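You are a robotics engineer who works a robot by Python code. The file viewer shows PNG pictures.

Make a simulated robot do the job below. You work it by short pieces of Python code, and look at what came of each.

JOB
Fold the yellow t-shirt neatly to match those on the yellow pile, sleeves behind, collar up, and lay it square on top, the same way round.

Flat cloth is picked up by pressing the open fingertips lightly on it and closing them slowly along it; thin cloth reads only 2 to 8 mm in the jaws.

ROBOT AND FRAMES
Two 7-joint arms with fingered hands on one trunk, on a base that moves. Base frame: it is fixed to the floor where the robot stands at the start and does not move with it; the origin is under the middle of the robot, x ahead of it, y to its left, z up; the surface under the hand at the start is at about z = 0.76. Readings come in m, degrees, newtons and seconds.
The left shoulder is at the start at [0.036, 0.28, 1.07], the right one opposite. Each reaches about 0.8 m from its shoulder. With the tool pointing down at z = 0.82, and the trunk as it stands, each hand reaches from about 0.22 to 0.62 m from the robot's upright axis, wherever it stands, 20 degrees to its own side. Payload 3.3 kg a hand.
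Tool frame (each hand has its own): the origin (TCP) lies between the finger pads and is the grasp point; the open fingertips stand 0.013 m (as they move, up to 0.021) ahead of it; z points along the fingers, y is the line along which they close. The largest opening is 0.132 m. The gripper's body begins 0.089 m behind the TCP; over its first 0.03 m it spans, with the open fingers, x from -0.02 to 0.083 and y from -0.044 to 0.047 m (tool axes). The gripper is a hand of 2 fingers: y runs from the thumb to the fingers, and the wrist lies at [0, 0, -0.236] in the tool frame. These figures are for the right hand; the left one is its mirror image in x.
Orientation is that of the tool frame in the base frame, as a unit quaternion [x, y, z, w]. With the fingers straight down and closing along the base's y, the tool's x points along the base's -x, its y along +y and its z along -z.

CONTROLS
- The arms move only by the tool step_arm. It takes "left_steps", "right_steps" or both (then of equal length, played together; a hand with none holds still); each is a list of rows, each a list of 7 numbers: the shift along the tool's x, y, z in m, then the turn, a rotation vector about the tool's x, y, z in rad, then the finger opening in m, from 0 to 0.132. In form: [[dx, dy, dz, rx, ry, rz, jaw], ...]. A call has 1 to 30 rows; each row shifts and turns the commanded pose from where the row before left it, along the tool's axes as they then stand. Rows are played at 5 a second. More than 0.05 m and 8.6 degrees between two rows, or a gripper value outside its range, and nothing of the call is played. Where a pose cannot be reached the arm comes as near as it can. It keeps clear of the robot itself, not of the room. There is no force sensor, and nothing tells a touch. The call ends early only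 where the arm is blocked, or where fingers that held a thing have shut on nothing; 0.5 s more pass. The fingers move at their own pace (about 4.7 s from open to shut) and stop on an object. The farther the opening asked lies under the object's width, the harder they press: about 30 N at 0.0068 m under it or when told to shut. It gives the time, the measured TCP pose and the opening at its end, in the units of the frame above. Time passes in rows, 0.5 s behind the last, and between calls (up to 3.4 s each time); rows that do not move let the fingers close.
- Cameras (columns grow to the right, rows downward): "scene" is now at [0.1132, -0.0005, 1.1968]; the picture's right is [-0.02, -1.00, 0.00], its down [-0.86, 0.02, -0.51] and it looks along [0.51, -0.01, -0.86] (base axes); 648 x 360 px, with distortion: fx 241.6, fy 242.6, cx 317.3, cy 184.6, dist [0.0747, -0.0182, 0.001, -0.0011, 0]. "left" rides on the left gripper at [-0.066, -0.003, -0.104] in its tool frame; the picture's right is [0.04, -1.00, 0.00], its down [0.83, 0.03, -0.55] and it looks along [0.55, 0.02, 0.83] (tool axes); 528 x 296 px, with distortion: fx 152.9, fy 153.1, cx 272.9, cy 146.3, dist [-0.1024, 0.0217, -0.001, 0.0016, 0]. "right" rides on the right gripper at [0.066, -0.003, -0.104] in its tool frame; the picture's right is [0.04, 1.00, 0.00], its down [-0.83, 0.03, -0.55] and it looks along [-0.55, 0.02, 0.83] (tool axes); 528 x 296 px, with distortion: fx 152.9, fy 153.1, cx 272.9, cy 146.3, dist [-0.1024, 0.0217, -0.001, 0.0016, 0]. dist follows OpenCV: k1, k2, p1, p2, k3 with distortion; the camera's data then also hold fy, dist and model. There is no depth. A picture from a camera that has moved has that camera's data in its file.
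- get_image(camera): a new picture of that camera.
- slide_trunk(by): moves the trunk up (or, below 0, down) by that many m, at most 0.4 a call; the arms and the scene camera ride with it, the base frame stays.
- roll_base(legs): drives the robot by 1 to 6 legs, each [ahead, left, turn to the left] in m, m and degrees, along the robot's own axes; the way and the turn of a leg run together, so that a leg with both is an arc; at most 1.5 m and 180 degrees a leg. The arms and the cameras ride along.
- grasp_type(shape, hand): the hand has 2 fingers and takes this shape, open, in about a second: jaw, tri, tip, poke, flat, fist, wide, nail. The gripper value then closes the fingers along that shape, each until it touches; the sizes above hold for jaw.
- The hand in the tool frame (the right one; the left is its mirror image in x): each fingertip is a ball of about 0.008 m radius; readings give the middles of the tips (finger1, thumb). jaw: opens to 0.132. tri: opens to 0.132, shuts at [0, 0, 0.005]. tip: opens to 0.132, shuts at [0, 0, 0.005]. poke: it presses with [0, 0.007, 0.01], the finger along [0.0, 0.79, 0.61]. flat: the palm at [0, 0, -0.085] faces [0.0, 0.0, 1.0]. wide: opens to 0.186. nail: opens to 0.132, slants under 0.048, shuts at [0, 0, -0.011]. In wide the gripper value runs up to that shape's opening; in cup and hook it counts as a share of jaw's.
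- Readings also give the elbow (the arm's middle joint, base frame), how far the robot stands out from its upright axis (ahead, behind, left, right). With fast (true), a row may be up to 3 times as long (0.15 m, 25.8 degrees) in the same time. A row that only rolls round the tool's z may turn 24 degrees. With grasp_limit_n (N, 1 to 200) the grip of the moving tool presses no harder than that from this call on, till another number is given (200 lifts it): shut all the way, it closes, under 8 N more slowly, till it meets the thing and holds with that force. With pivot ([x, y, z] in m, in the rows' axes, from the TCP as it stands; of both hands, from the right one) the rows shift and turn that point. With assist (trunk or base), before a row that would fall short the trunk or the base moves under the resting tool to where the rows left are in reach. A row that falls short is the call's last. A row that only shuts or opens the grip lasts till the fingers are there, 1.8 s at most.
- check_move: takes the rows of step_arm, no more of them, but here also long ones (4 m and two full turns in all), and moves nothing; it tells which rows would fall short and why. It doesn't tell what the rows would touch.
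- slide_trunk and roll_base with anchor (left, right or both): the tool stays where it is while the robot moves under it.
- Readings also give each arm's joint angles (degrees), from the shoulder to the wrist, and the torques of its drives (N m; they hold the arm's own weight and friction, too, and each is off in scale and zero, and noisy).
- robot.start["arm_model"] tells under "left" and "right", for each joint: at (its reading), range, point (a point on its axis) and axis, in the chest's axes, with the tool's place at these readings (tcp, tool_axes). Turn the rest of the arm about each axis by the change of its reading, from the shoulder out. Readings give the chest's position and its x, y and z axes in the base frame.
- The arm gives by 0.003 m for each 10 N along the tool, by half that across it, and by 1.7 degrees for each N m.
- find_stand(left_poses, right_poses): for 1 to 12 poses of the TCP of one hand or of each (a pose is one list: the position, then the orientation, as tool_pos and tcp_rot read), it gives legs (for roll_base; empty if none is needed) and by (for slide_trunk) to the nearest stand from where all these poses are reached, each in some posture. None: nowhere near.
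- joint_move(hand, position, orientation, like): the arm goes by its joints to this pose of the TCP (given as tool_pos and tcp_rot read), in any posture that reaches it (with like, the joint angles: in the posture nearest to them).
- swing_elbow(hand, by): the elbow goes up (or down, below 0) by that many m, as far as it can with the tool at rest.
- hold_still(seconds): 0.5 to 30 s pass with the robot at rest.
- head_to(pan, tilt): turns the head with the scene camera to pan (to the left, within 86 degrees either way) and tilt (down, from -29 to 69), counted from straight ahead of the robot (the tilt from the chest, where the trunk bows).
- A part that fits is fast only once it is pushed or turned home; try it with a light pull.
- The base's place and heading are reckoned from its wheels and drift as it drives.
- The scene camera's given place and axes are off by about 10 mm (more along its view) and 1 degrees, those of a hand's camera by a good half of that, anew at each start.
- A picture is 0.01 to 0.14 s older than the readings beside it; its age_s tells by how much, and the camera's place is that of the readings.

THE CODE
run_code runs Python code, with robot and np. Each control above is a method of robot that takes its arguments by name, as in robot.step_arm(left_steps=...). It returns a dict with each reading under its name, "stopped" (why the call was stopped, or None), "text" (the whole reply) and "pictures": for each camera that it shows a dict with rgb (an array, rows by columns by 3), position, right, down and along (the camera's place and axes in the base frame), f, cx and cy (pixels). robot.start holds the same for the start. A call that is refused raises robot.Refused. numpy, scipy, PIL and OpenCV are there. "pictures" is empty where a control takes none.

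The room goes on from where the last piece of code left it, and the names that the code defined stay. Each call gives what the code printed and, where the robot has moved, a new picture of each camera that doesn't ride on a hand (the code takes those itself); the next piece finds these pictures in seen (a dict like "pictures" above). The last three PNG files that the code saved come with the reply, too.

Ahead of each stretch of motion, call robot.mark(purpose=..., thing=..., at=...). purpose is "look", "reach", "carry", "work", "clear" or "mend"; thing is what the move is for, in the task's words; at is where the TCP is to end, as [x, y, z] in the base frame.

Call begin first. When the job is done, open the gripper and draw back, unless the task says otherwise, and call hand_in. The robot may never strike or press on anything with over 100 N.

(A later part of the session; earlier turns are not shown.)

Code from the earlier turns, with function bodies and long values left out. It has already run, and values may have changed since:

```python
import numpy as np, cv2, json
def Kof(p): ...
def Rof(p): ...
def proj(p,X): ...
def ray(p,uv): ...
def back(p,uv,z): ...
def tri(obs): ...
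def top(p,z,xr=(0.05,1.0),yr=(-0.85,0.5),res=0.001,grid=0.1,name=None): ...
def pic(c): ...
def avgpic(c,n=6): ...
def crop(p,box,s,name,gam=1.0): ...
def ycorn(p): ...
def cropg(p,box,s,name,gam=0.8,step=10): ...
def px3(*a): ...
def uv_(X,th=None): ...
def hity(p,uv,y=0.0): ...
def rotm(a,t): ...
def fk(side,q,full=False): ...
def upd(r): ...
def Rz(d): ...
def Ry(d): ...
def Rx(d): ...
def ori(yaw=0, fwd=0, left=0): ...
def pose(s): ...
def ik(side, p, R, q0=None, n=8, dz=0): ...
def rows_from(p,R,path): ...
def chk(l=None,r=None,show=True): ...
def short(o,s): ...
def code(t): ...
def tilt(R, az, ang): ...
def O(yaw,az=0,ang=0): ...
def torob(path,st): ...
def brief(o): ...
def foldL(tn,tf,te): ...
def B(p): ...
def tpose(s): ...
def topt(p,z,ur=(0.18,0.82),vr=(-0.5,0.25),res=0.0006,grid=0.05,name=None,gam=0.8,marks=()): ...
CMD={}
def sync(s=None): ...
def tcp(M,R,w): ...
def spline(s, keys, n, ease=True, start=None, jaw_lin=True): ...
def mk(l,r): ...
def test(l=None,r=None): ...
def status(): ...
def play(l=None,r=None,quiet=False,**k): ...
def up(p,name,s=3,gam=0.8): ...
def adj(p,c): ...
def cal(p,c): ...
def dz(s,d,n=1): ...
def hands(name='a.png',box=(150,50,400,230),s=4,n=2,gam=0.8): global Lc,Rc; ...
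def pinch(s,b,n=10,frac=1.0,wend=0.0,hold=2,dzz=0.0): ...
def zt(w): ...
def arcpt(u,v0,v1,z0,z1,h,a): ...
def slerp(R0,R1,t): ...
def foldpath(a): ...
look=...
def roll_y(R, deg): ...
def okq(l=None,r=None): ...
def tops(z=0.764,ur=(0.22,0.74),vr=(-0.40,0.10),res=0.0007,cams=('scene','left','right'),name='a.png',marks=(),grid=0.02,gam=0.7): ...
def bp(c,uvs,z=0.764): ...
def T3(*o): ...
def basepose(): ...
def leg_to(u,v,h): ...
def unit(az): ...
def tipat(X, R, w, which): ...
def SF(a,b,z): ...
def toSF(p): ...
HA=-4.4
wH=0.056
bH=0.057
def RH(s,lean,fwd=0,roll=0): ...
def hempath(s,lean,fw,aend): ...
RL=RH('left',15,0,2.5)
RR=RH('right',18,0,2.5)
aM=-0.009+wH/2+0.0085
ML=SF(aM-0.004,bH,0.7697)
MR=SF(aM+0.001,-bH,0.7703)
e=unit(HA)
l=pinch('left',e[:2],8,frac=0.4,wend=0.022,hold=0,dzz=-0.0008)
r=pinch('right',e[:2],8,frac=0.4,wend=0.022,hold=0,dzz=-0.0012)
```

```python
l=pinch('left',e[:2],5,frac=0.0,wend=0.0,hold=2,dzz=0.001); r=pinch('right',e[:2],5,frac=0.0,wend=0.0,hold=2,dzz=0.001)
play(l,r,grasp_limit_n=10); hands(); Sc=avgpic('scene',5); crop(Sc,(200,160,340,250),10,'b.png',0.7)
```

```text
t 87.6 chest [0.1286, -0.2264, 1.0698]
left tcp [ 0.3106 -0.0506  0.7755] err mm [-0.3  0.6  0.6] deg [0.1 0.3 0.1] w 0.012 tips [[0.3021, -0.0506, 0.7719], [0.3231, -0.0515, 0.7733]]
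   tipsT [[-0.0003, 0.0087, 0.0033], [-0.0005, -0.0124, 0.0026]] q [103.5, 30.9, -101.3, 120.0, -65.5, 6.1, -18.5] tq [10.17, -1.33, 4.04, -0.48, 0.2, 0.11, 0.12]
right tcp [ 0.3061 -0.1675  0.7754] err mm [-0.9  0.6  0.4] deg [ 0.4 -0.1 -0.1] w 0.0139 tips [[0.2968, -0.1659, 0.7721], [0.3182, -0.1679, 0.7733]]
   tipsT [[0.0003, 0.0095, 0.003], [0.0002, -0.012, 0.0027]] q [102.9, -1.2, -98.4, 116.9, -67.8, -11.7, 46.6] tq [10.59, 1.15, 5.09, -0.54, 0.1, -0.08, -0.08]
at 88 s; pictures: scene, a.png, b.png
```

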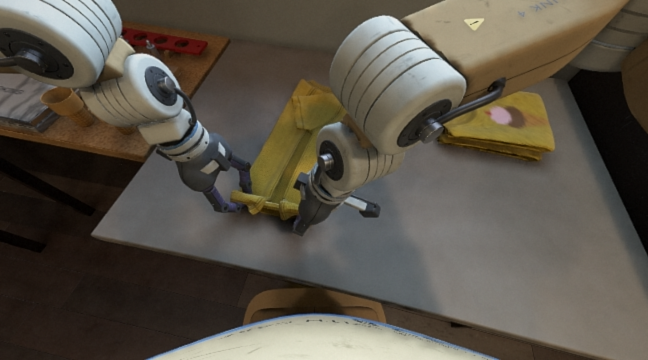

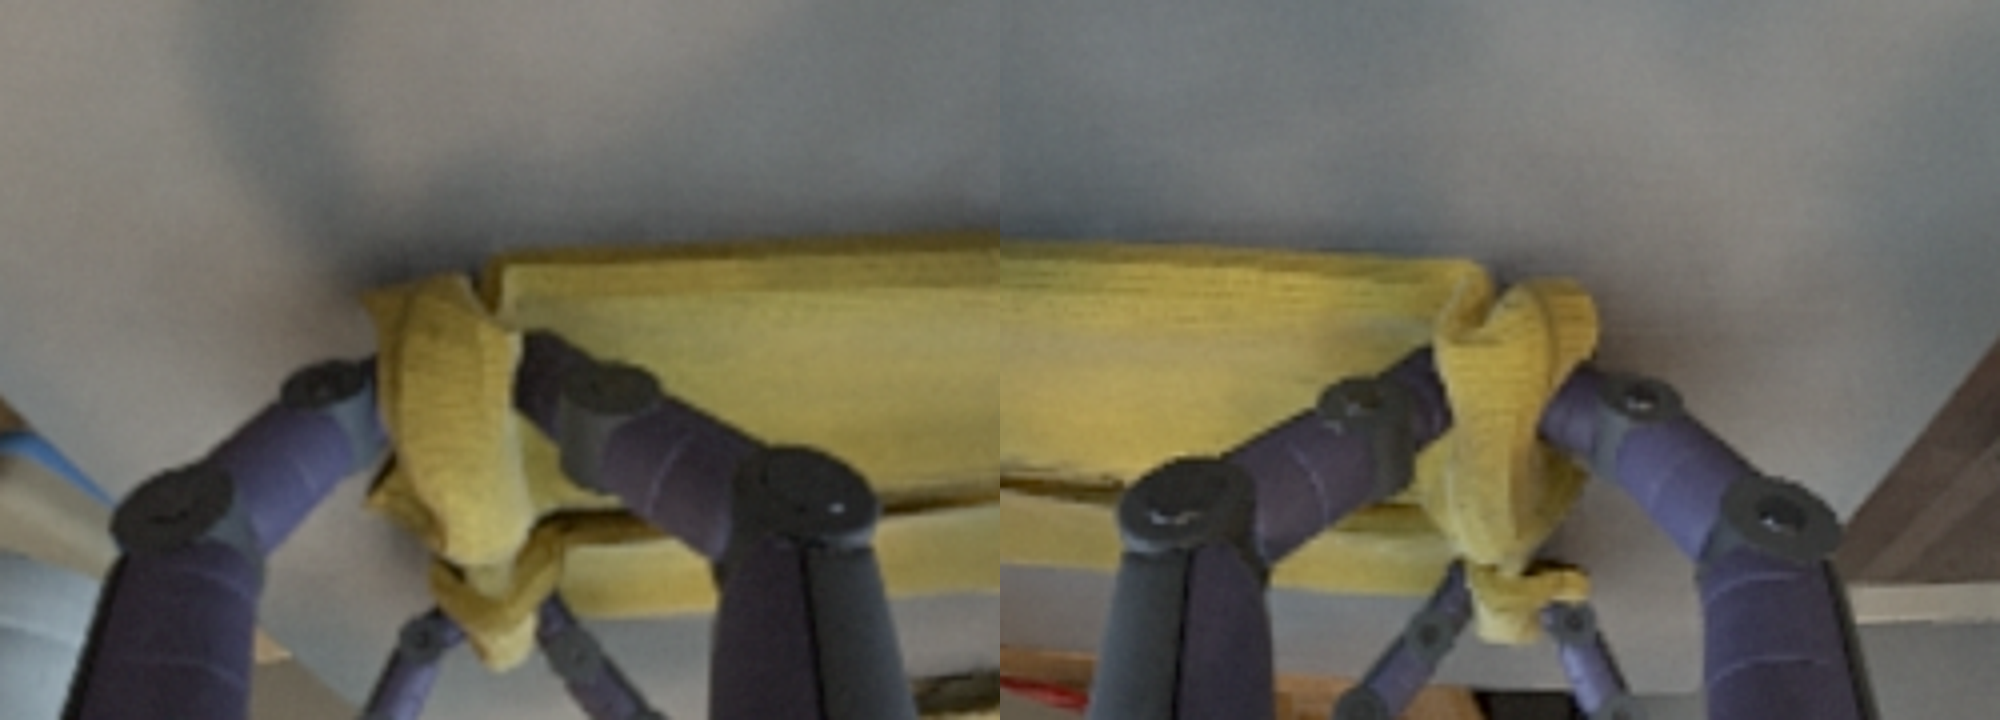

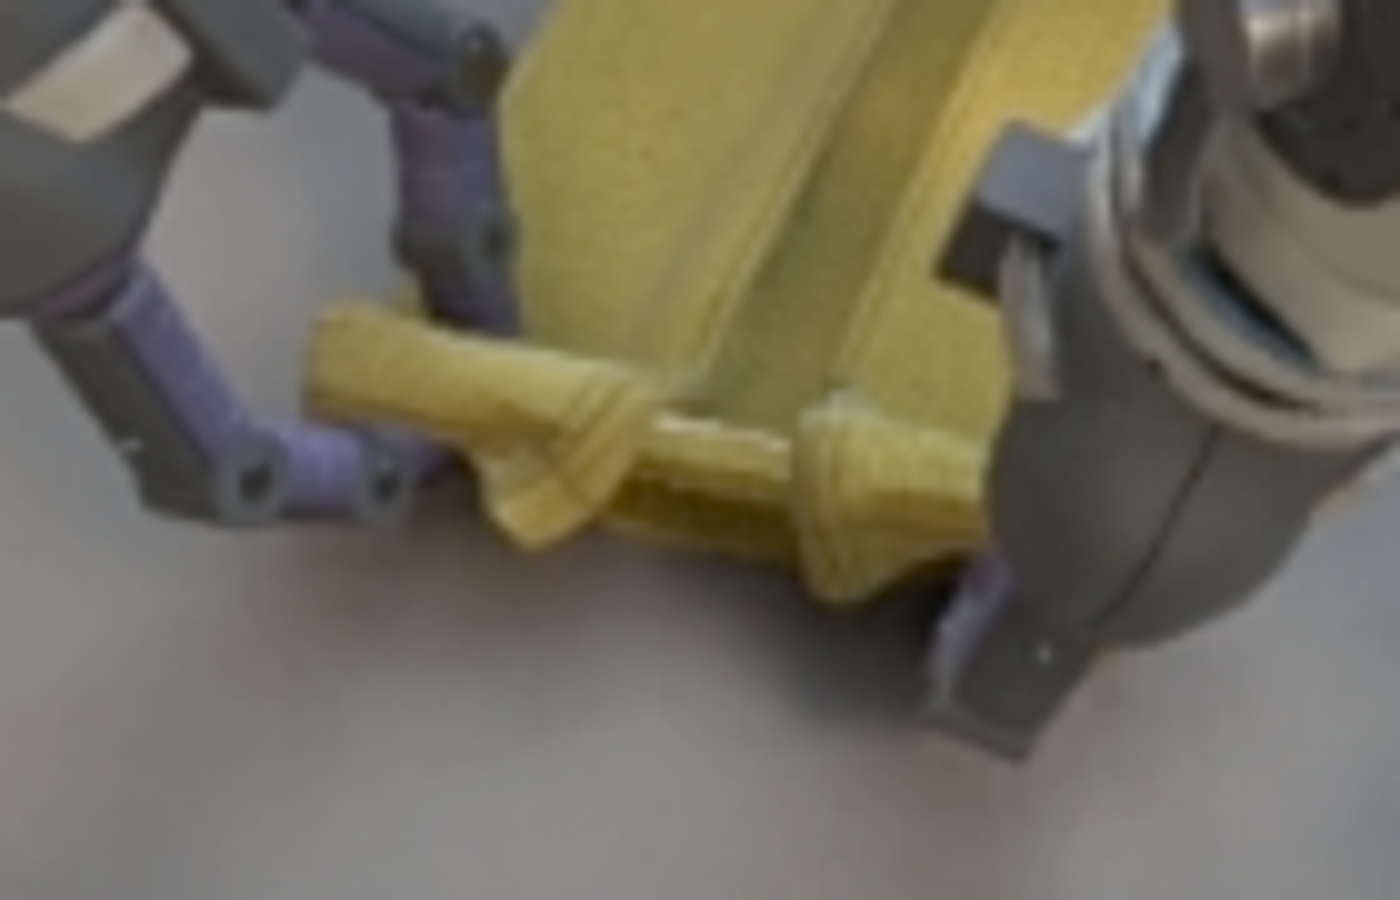

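```python
RL0=RH('left',15);RR0=RH('right',18)
l=spline('left',[(0.45,SF(0.022,bH+0.001,0.84),RL0,0),(1,SF(0.024,bH+0.001,0.925),RL0,0)],16)
r=spline('right',[(0.45,SF(0.022,-bH-0.001,0.84),RR0,0),(1,SF(0.024,-bH-0.001,0.925),RR0,0)],16)
print(toSF(CMD['left'][0]),toSF(CMD['right'][0]))
if test(l,r):
    robot.mark(purpose='work',thing='fold the yellow t-shirt in half, hem onto collar',at=B(SF(0.212,-bH,0.795)).tolist())
    play(l,r); look((150,30,560,300)); tops(ur=(0.22,0.76),vr=(-0.30,0.04),res=0.0006,name='c.png')
```

```text
[0.03007318 0.05834458 0.77491803] [ 0.03507318 -0.05860536  0.77504079]
left_steps 16 max step 0.0122 0.4
right_steps 16 max step 0.0122 0.4
['every row is in reach']
t 91.3 chest [0.1283, -0.2267, 1.0712]
left tcp [ 0.3048 -0.051   0.9258] err mm [-0.   0.   0.8] deg [-0.   0.5  0.4] w 0.0113 tips [[0.2961, -0.051, 0.9226], [0.3172, -0.0521, 0.9231]]
   tipsT [[-0.0003, 0.0087, 0.0033], [-0.0005, -0.0124, 0.0026]] q [126.2, 30.5, -95.3, 116.7, -71.1, 34.5, -14.2] tq [10.48, -1.49, 4.17, -2.66, 0.17, 0.11, 0.06]
right tcp [ 0.2948 -0.1667  0.9246] err mm [-1.2 -0.  -0.4] deg [-0.1  0.2  0. ] w 0.013 tips [[0.2853, -0.1653, 0.9217], [0.306, -0.1668, 0.9216]]
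   tipsT [[0.0003, 0.0095, 0.003], [0.0002, -0.0112, 0.0031]] q [124.0, 3.0, -83.9, 115.5, -69.7, 16.4, 50.2] tq [9.99, 2.16, 5.08, -2.75, 0.23, -0.34, -0.1]
at 91 s; pictures: scene, a.png, b.png, c.png
```

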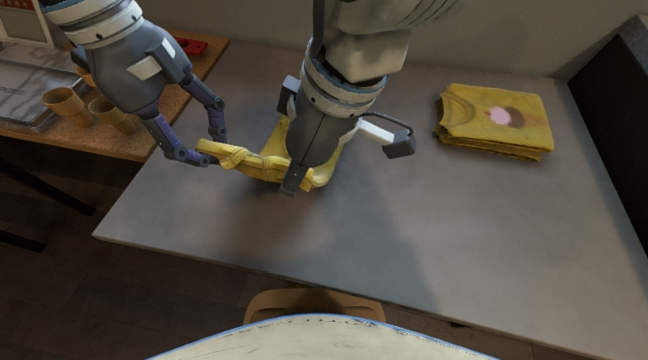

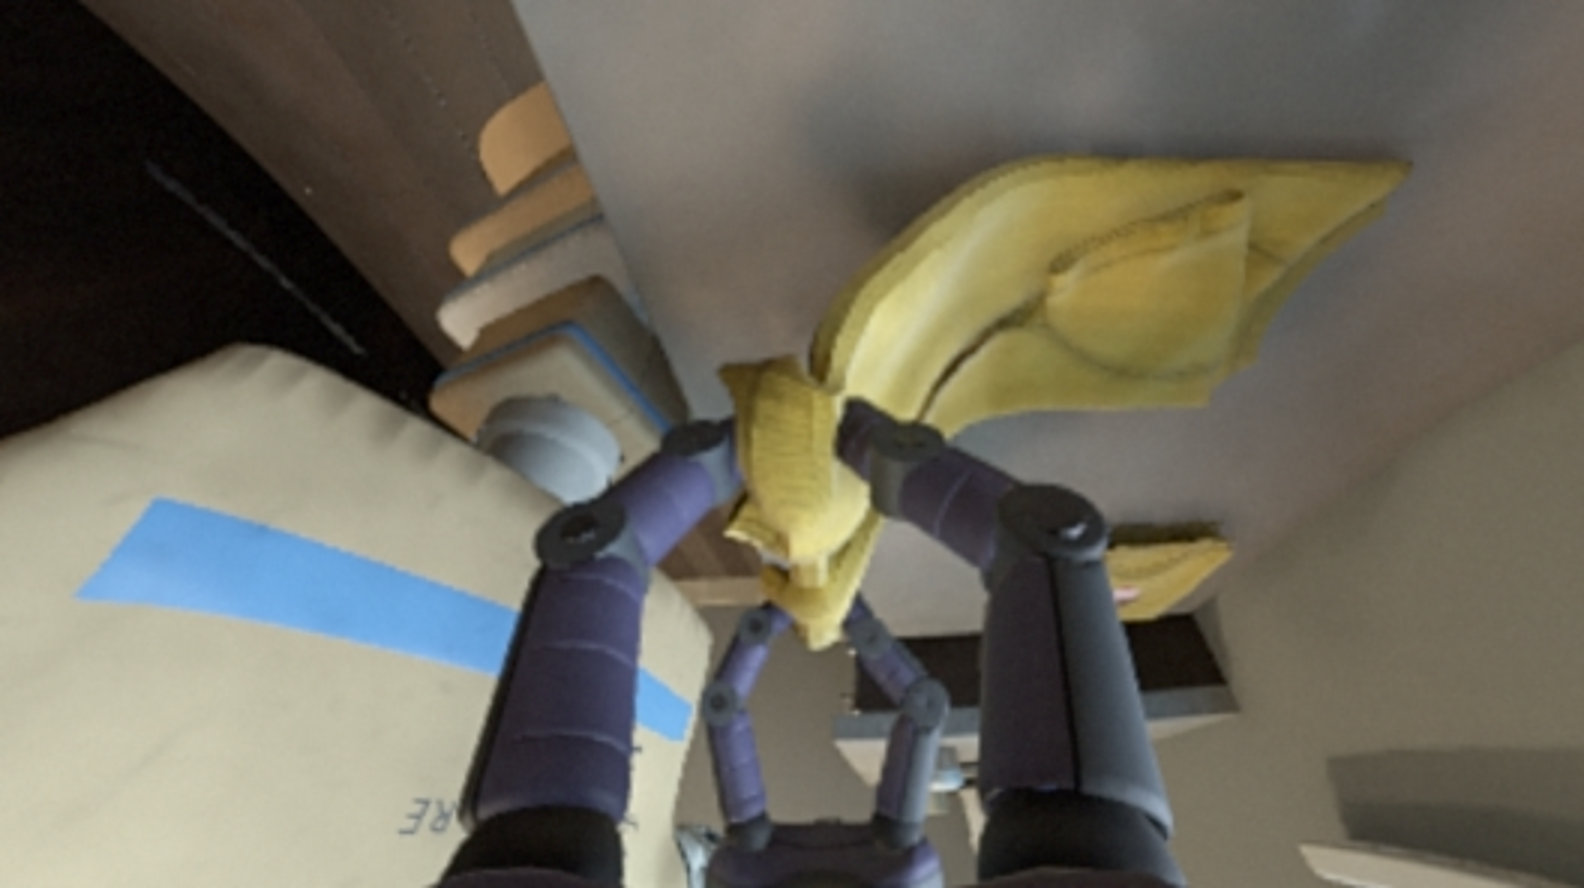

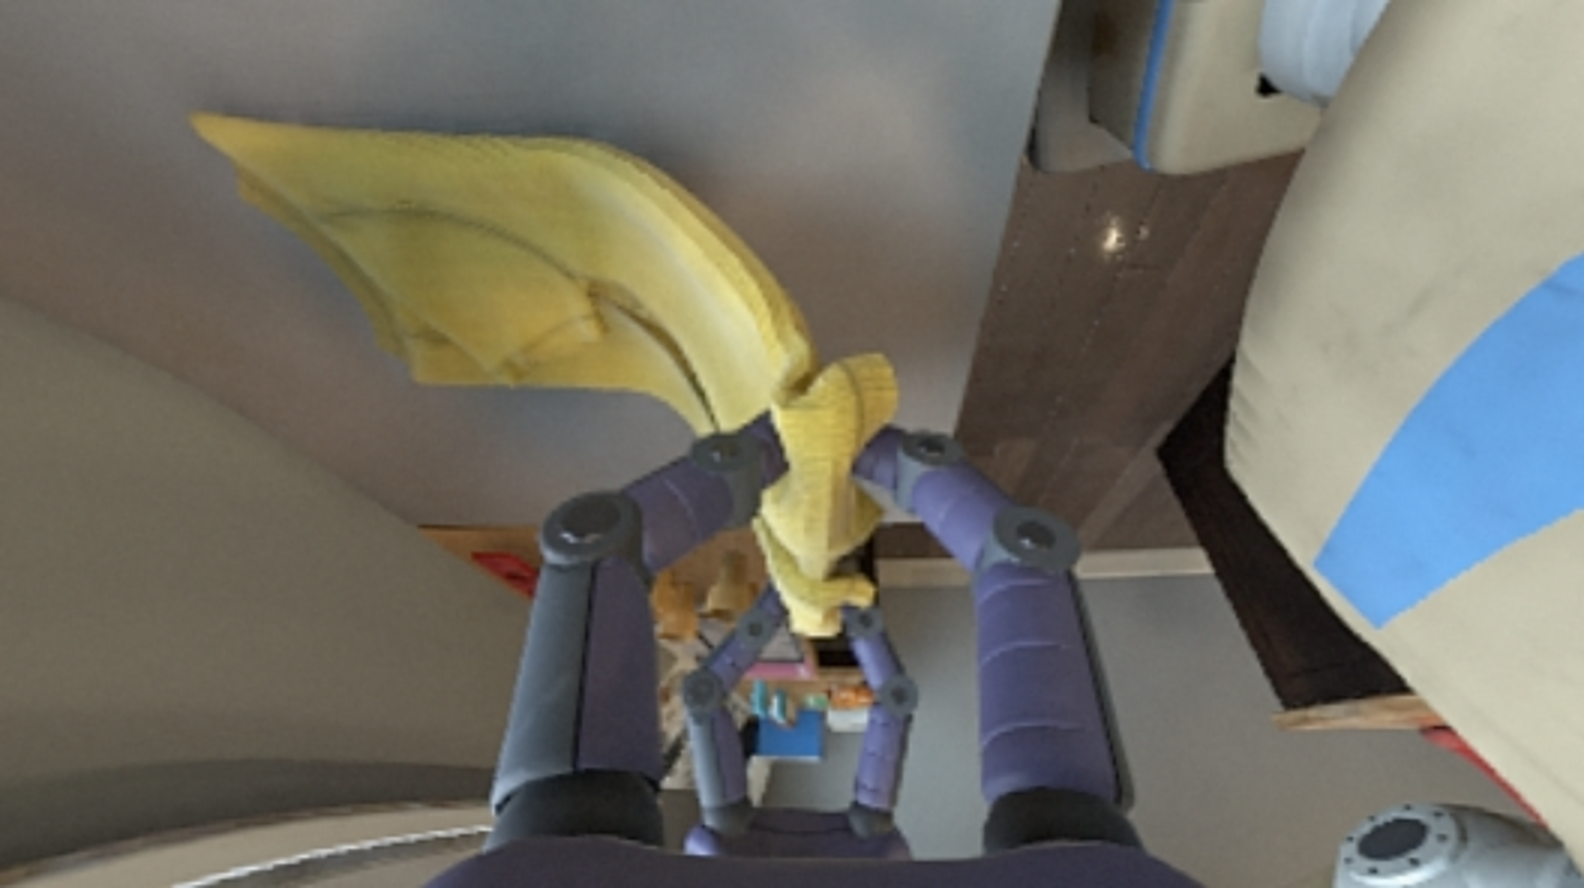

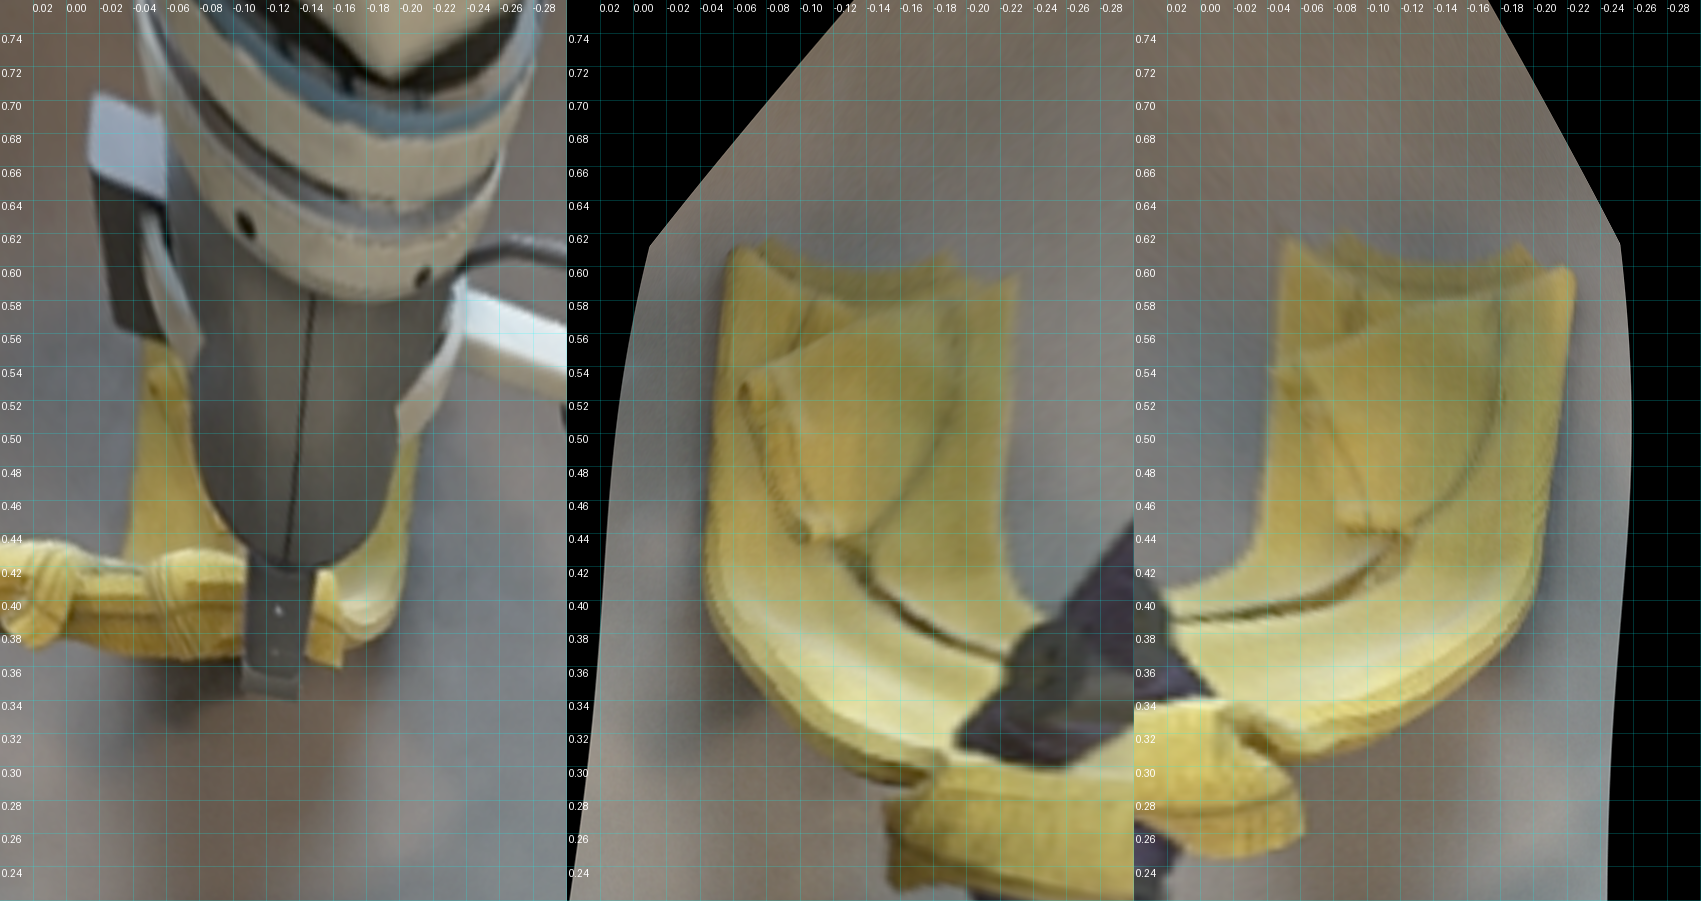

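```python
l=spline('left',[(1,SF(0.022,bH+0.001,0.98),RL0,0)],7)
r=spline('right',[(1,SF(0.022,-bH-0.001,0.98),RR0,0)],7)
if test(l,r):
    play(l,r); look((150,30,560,300)); tops(ur=(0.22,0.66),vr=(-0.30,0.04),res=0.0005,cams=('left','right'),name='c.png')
```

```text
left_steps 7 max step 0.0102 0.0
right_steps 7 max step 0.0102 0.0
['every row is in reach']
t 93.3 chest [0.1283, -0.2268, 1.0706]
left tcp [ 0.3037 -0.0512  0.9805] err mm [ 0.8 -0.4  0.5] deg [-0.   0.5  0.4] w 0.0113 tips [[0.295, -0.0512, 0.9773], [0.316, -0.0523, 0.9778]]
   tipsT [[-0.0003, 0.0087, 0.0033], [-0.0005, -0.0124, 0.0026]] q [138.6, 28.8, -101.0, 111.8, -67.9, 45.7, -15.4] tq [9.1, -1.4, 4.29, -3.66, 0.25, -0.03, 0.09]
right tcp [ 0.2934 -0.1668  0.9792] err mm [-0.6 -0.3 -0.8] deg [0.  0.3 0. ] w 0.013 tips [[0.284, -0.1655, 0.9763], [0.3046, -0.1669, 0.9761]]
   tipsT [[0.0003, 0.0095, 0.003], [0.0002, -0.0112, 0.0031]] q [133.5, 4.4, -82.9, 110.7, -68.0, 27.1, 48.6] tq [9.23, 3.06, 4.72, -3.23, 0.21, -0.34, -0.08]
at 93 s; pictures: scene, a.png, b.png, c.png
```

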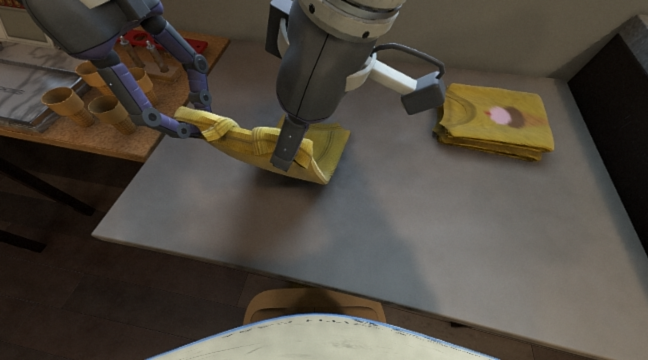

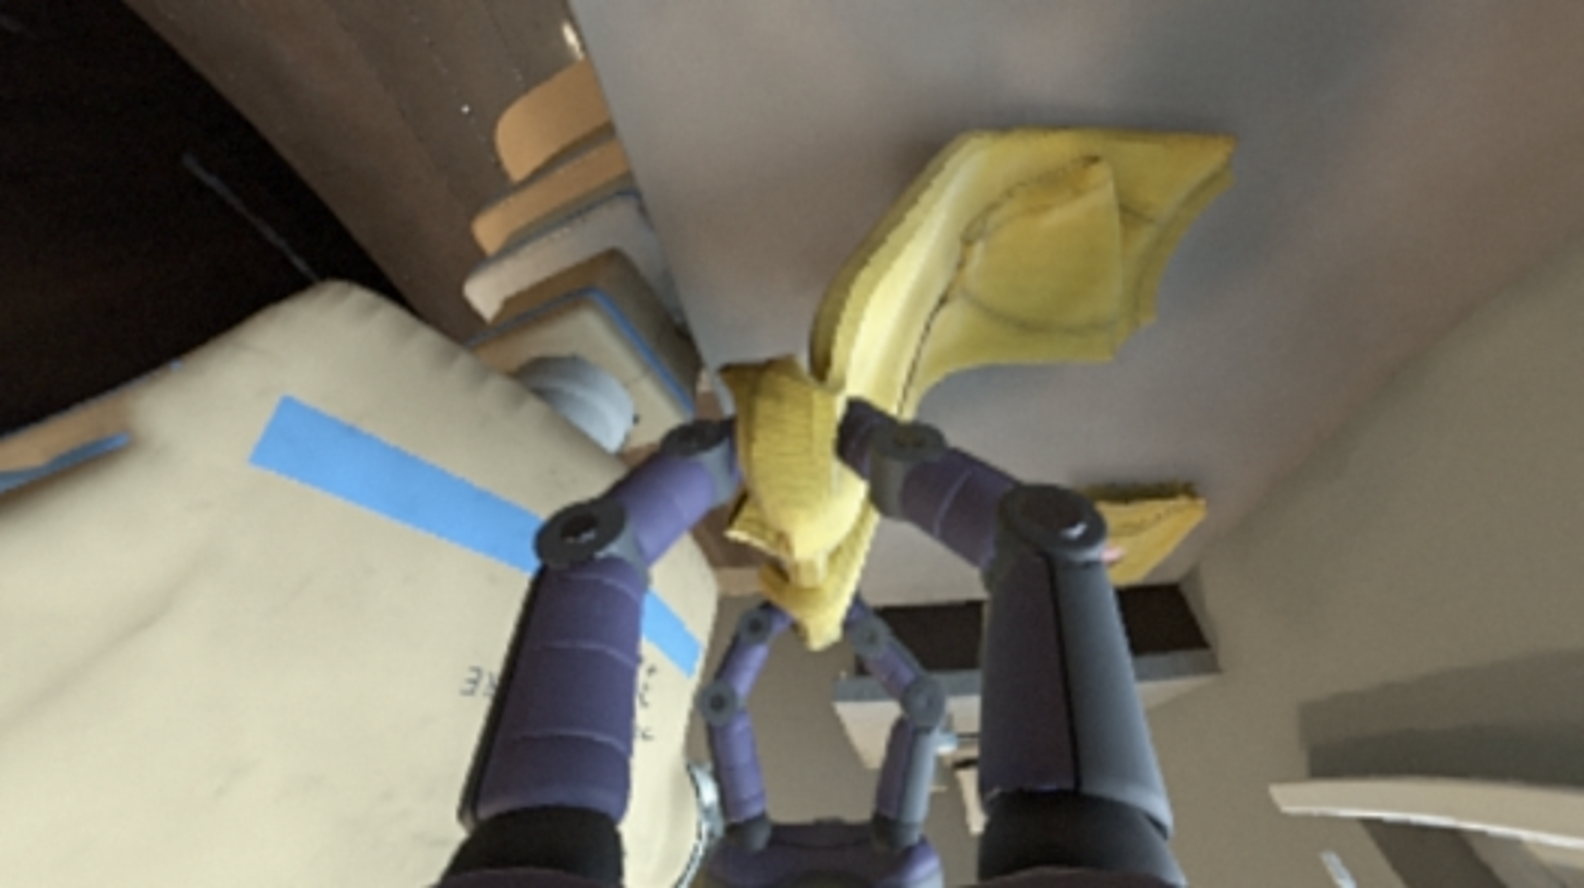

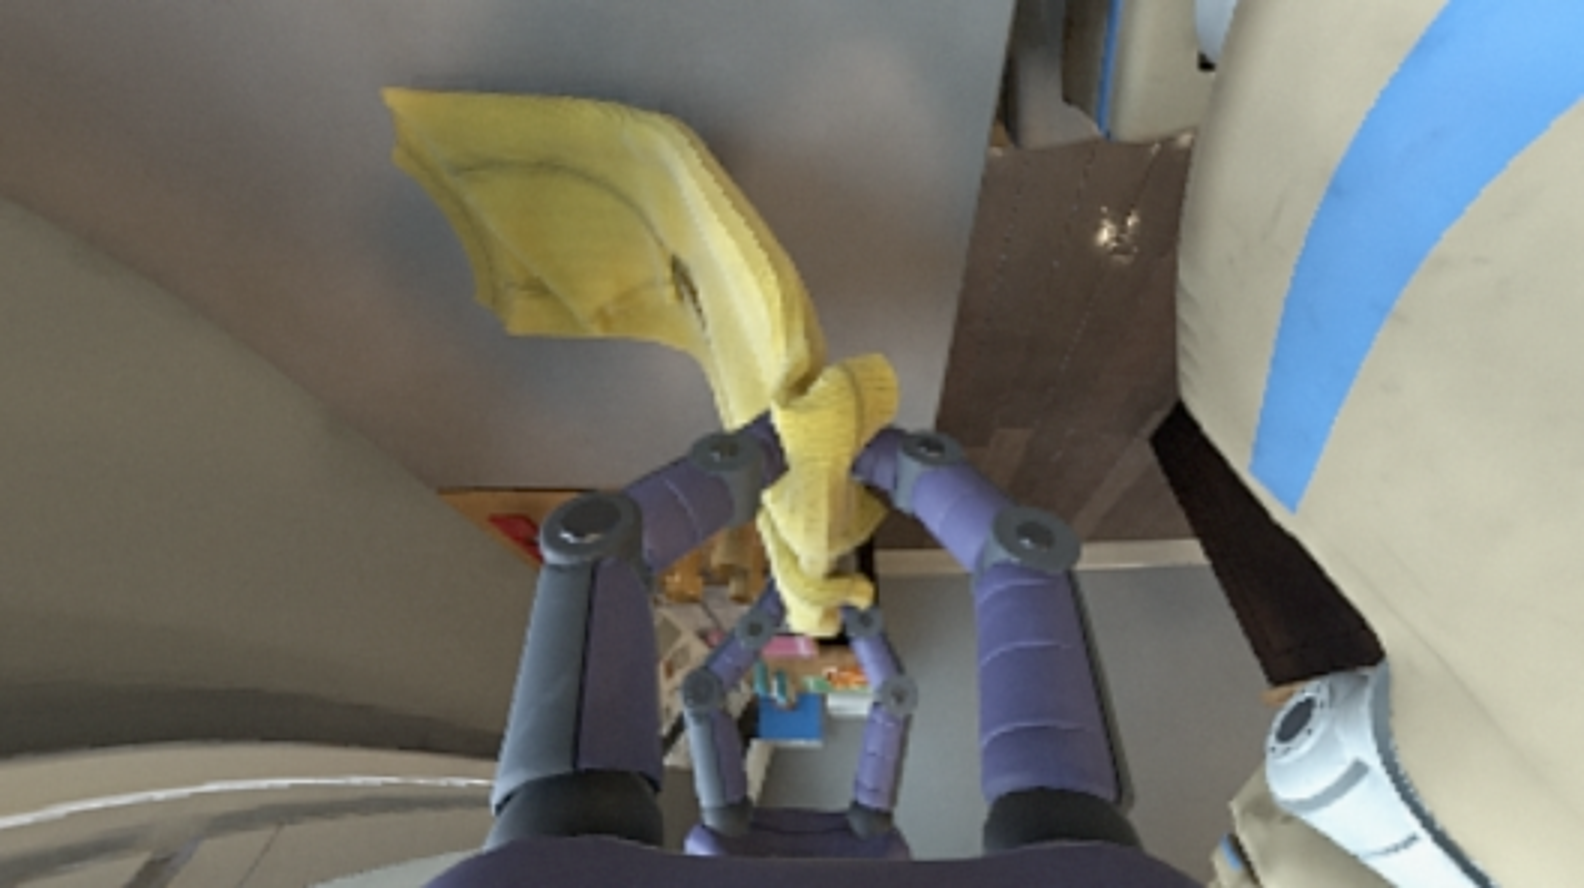

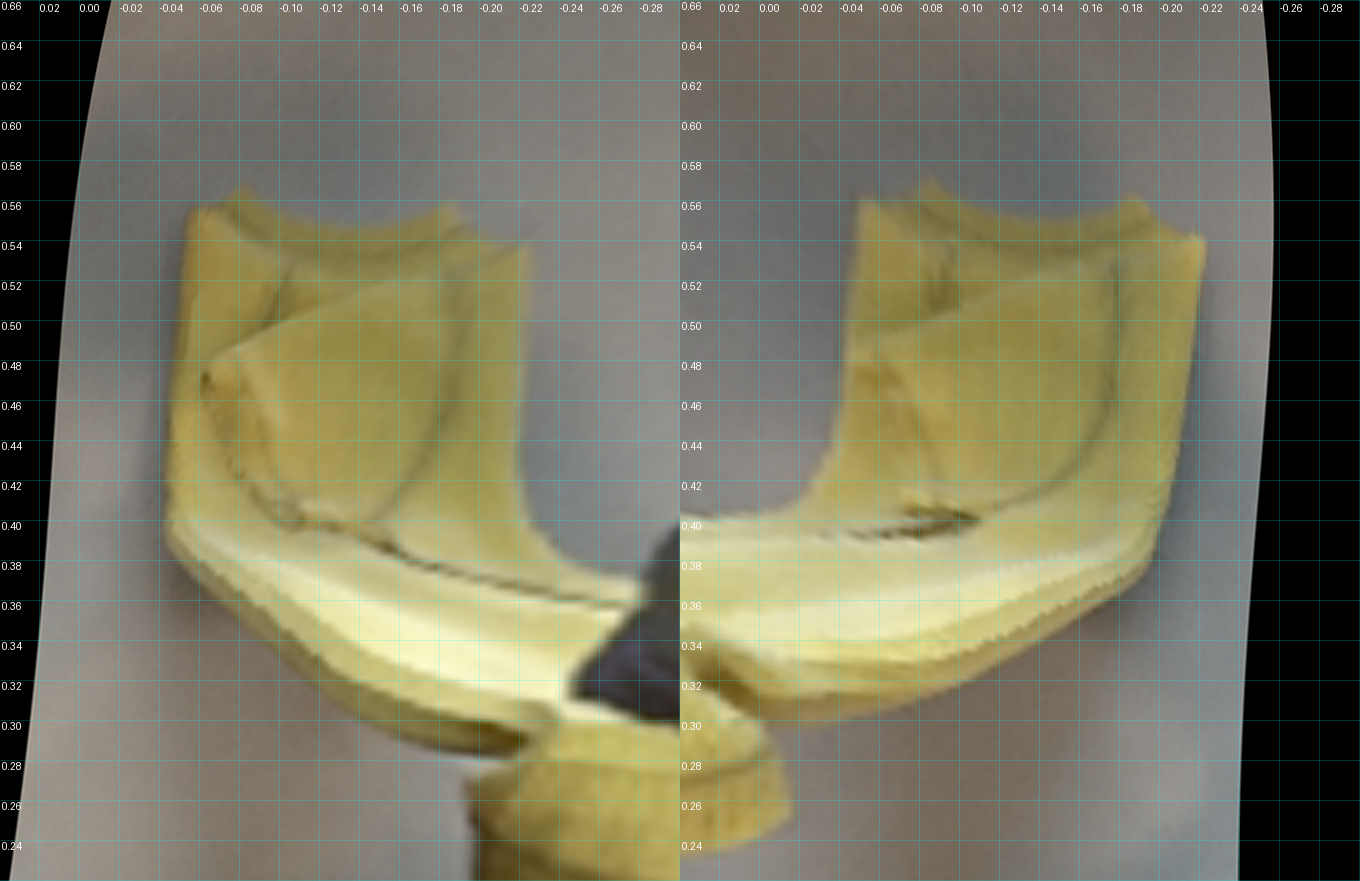

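```python
HO=np.array([0.344,-0.116,0]); HA=-5.4; e=unit(HA)
print(toSF(CMD['left'][0]),toSF(CMD['right'][0]))
def hk(s):
    b=(bH+0.001)*(1 if s=='left' else -1); ln=15 if s=='left' else 18
    return [(0.27,SF(-0.034,b,0.918),RH(s,ln),0),(0.5,SF(0.025,b,0.903),RH(s,ln,3),0),(0.75,SF(0.09,b,0.868),RH(s,ln,8),0),(1,SF(0.135,b,0.822),RH(s,ln,12),0)]
l=spline('left',hk('left'),22); r=spline('right',hk('right'),22)
if test(l+[(SF(0.158,bH,0.795),RH('left',15,14),0),(SF(0.235,bH,0.797),RH('left',13,18),0.02)],r+[(SF(0.158,-bH,0.795),RH('right',18,12),0),(SF(0.235,-bH,0.797),RH('right',18,12),0.02)]):
    play(l,r); look((150,30,560,300)); tops(z=0.772,ur=(0.28,0.62),vr=(-0.28,0.02),res=0.0005,name='c.png')
```

```text
[-0.047063    0.06098287  0.98      ] [-0.04503852 -0.05499947  0.98      ]
left_steps 24 max step 0.077 4.5
right_steps 24 max step 0.077 1.2
['every row is in reach']
t 98.2 chest [0.1297, -0.2264, 1.0706]
left tcp [ 0.4841 -0.0709  0.8218] err mm [ 0.2  0.1 -0.2] deg [0.1 0.3 0.1] w 0.0084 tips [[0.476, -0.0716, 0.8166], [0.4957, -0.0736, 0.8204]]
   tipsT [[0.0005, 0.0089, 0.0037], [0.0006, -0.0113, 0.0041]] q [113.1, 11.3, -114.5, 79.1, -52.8, 22.3, -36.7] tq [14.54, -0.32, 4.16, -1.92, 0.31, -0.11, 0.18]
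right tcp [ 0.4721 -0.1865  0.8217] err mm [-0.8 -0.1 -0.3] deg [0.3 0.3 0.2] w 0.0127 tips [[0.4635, -0.1851, 0.8169], [0.4837, -0.1868, 0.821]]
   tipsT [[0.0003, 0.0095, 0.003], [0.0002, -0.0112, 0.0031]] q [113.7, 8.7, -107.7, 98.8, -59.3, -0.7, 19.5] tq [14.62, 1.15, 5.57, -1.17, 0.2, -0.49, -0.05]
at 98 s; pictures: scene, a.png, b.png, c.png
```

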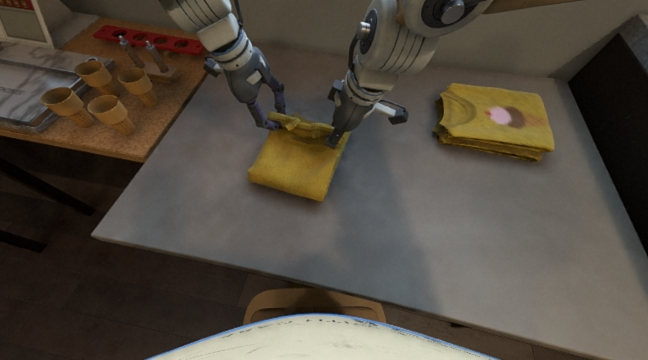

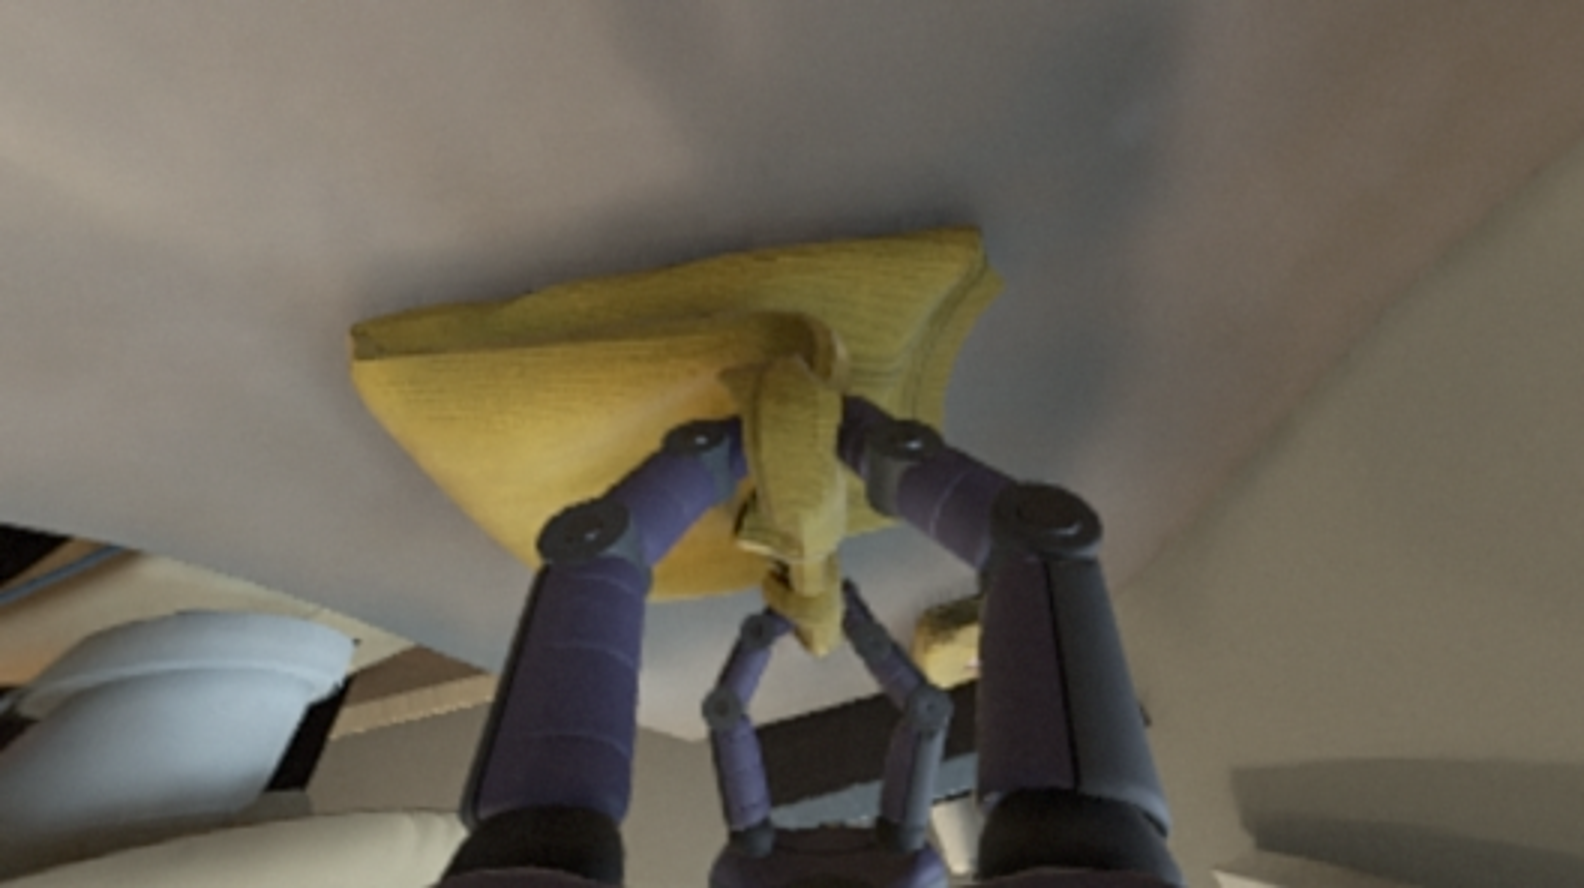

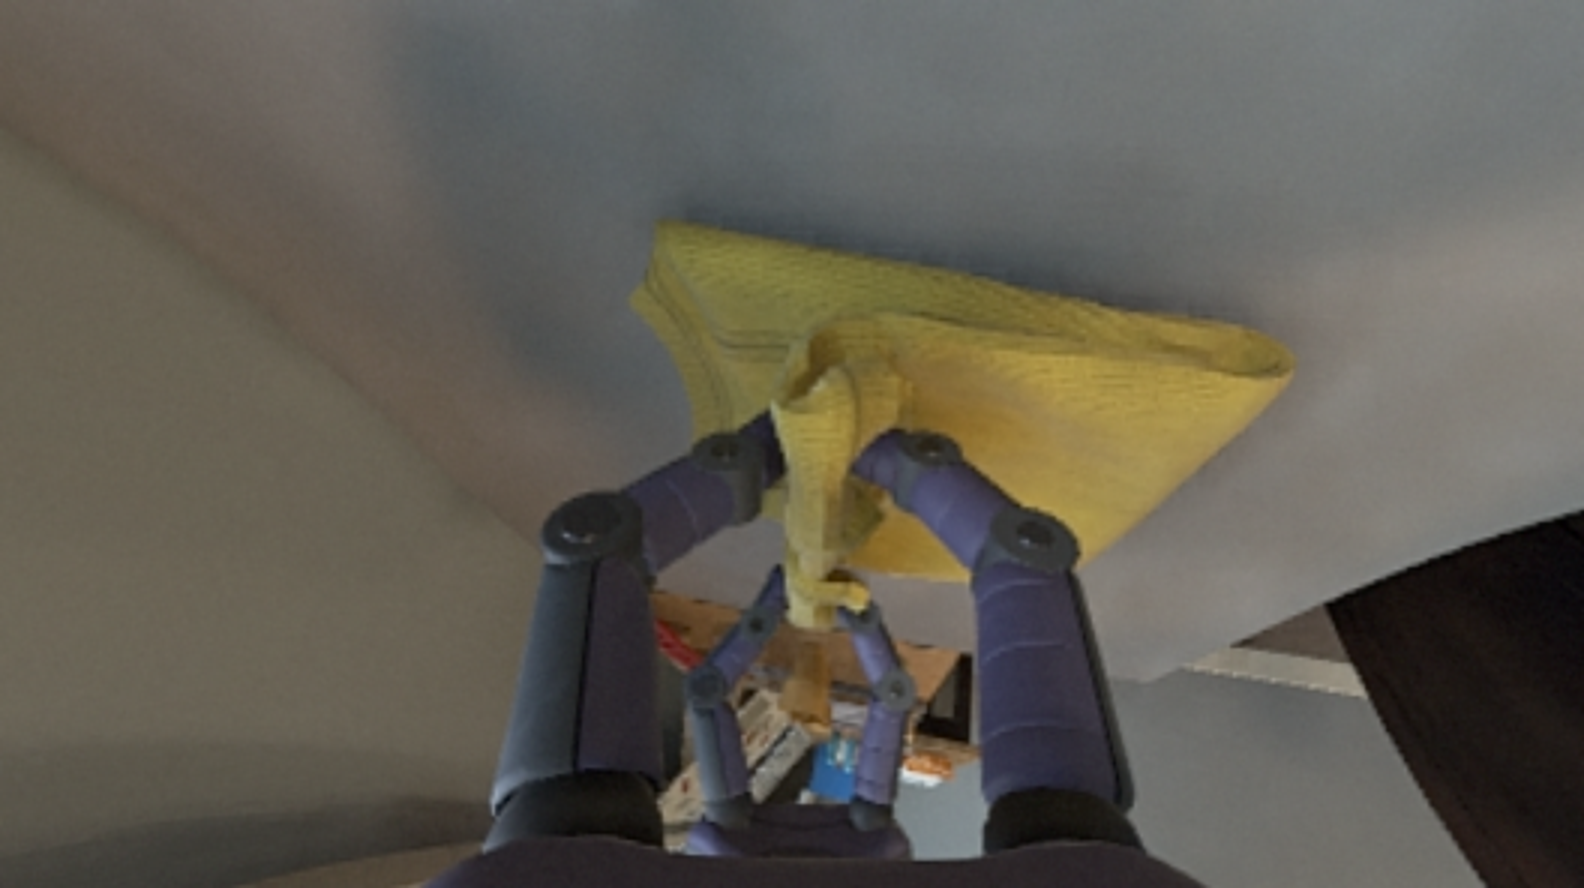

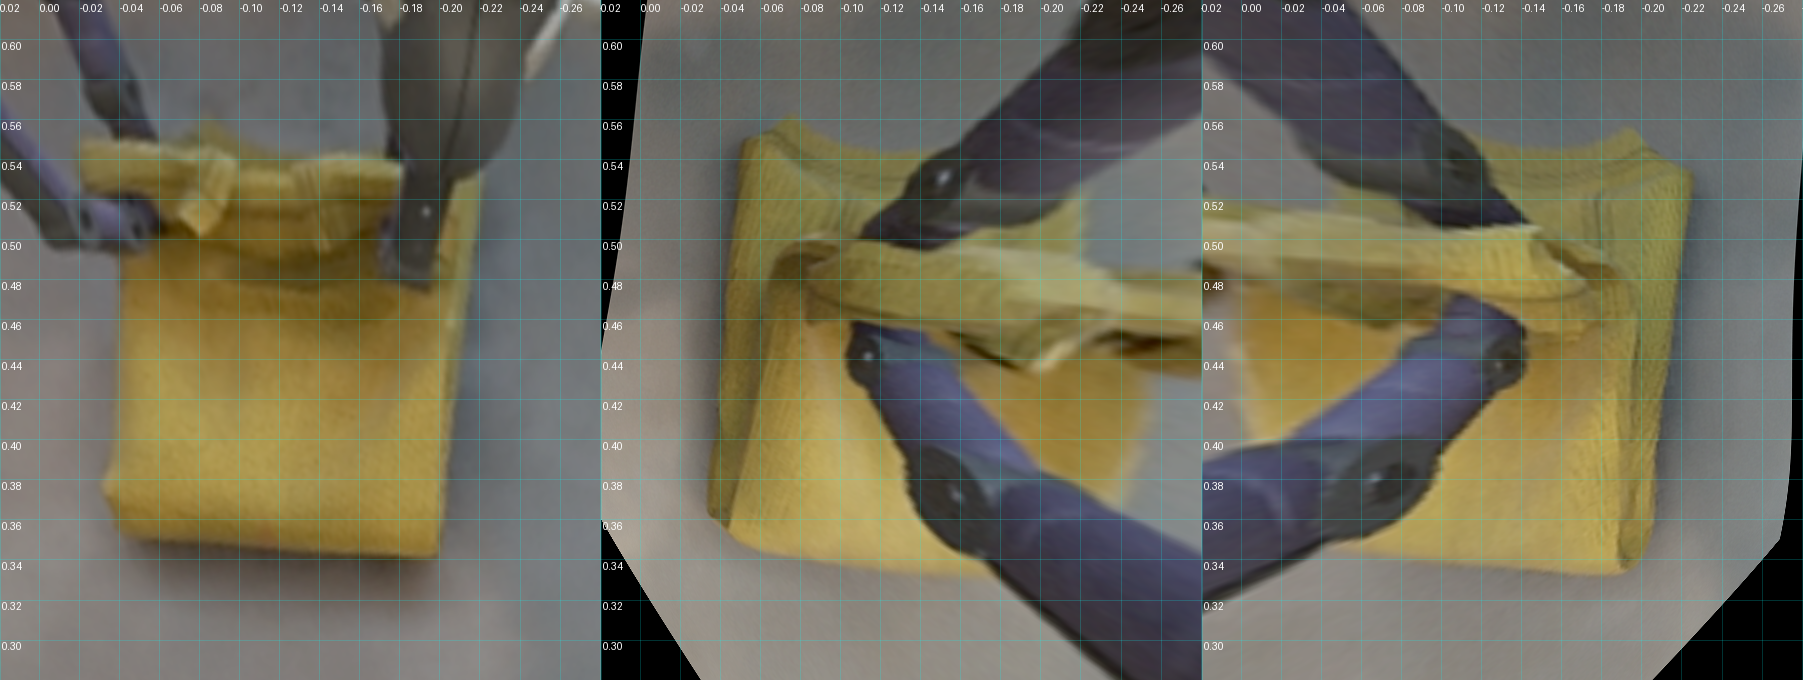

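```python
w=0.028
def rel(s):
    b=(bH+0.001)*(1 if s=='left' else -1)
    R1=RH(s,15 if s=='left' else 18,13); R2=RH(s,13 if s=='left' else 18,16 if s=='left' else 13)
    a=spline(s,[(1,SF(0.147,b,0.800),R1,0)],4,ease=False)
    c=spline(s,[(0.25,tipat(SF(0.139,b,0.7945),R1,w,1),R1,w),(0.8,tipat(SF(0.198,b,0.7915),R2,w,1),R2,w),(1,tipat(SF(0.205,b,0.812),R2,w,1),R2,w)],14,ease=False,start=a[-1])
    return a+[(p,R,w) for p,R,j in c]
l=rel('left'); r=rel('right')
if test(l,r):
    robot.mark(purpose='work',thing='lay the hem of the yellow t-shirt on its shoulders and brush it flat',at=B(r[-1][0]).tolist())
    play(l,r); look((150,30,560,300)); tops(z=0.778,ur=(0.28,0.62),vr=(-0.28,0.02),res=0.0005,name='c.png')
```

```text
left_steps 18 max step 0.01 0.5
right_steps 18 max step 0.01 0.3
['every row is in reach']
t 103.1 chest [0.1303, -0.2266, 1.0703]
left tcp [ 0.5736 -0.0768  0.8219] err mm [-0.3  1.5 -1. ] deg [0.2 0.3 0.3] w 0.0286 tips [[0.5543, -0.0767, 0.8109], [0.5963, -0.08, 0.825]]
   tipsT [[0.0004, 0.0215, 0.0056], [0.0004, -0.0229, 0.0034]] q [108.5, -7.0, -125.6, 42.0, -48.9, 37.4, -46.2] tq [16.1, 0.06, 2.53, -3.5, 0.36, -0.03, 0.14]
right tcp [ 0.5625 -0.1971  0.8214] err mm [-0.8 -0.6 -0.3] deg [0.4 0.2 0. ] w 0.03 tips [[0.5431, -0.1931, 0.812], [0.5864, -0.1978, 0.8228]]
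   tipsT [[-0.0005, 0.0213, 0.0052], [-0.0003, -0.0236, 0.0042]] q [112.4, 8.4, -113.9, 78.3, -54.0, 8.4, 2.1] tq [15.64, 1.18, 5.16, -2.2, 0.38, -0.34, -0.09]
at 103 s; pictures: scene, a.png, b.png, c.png
```

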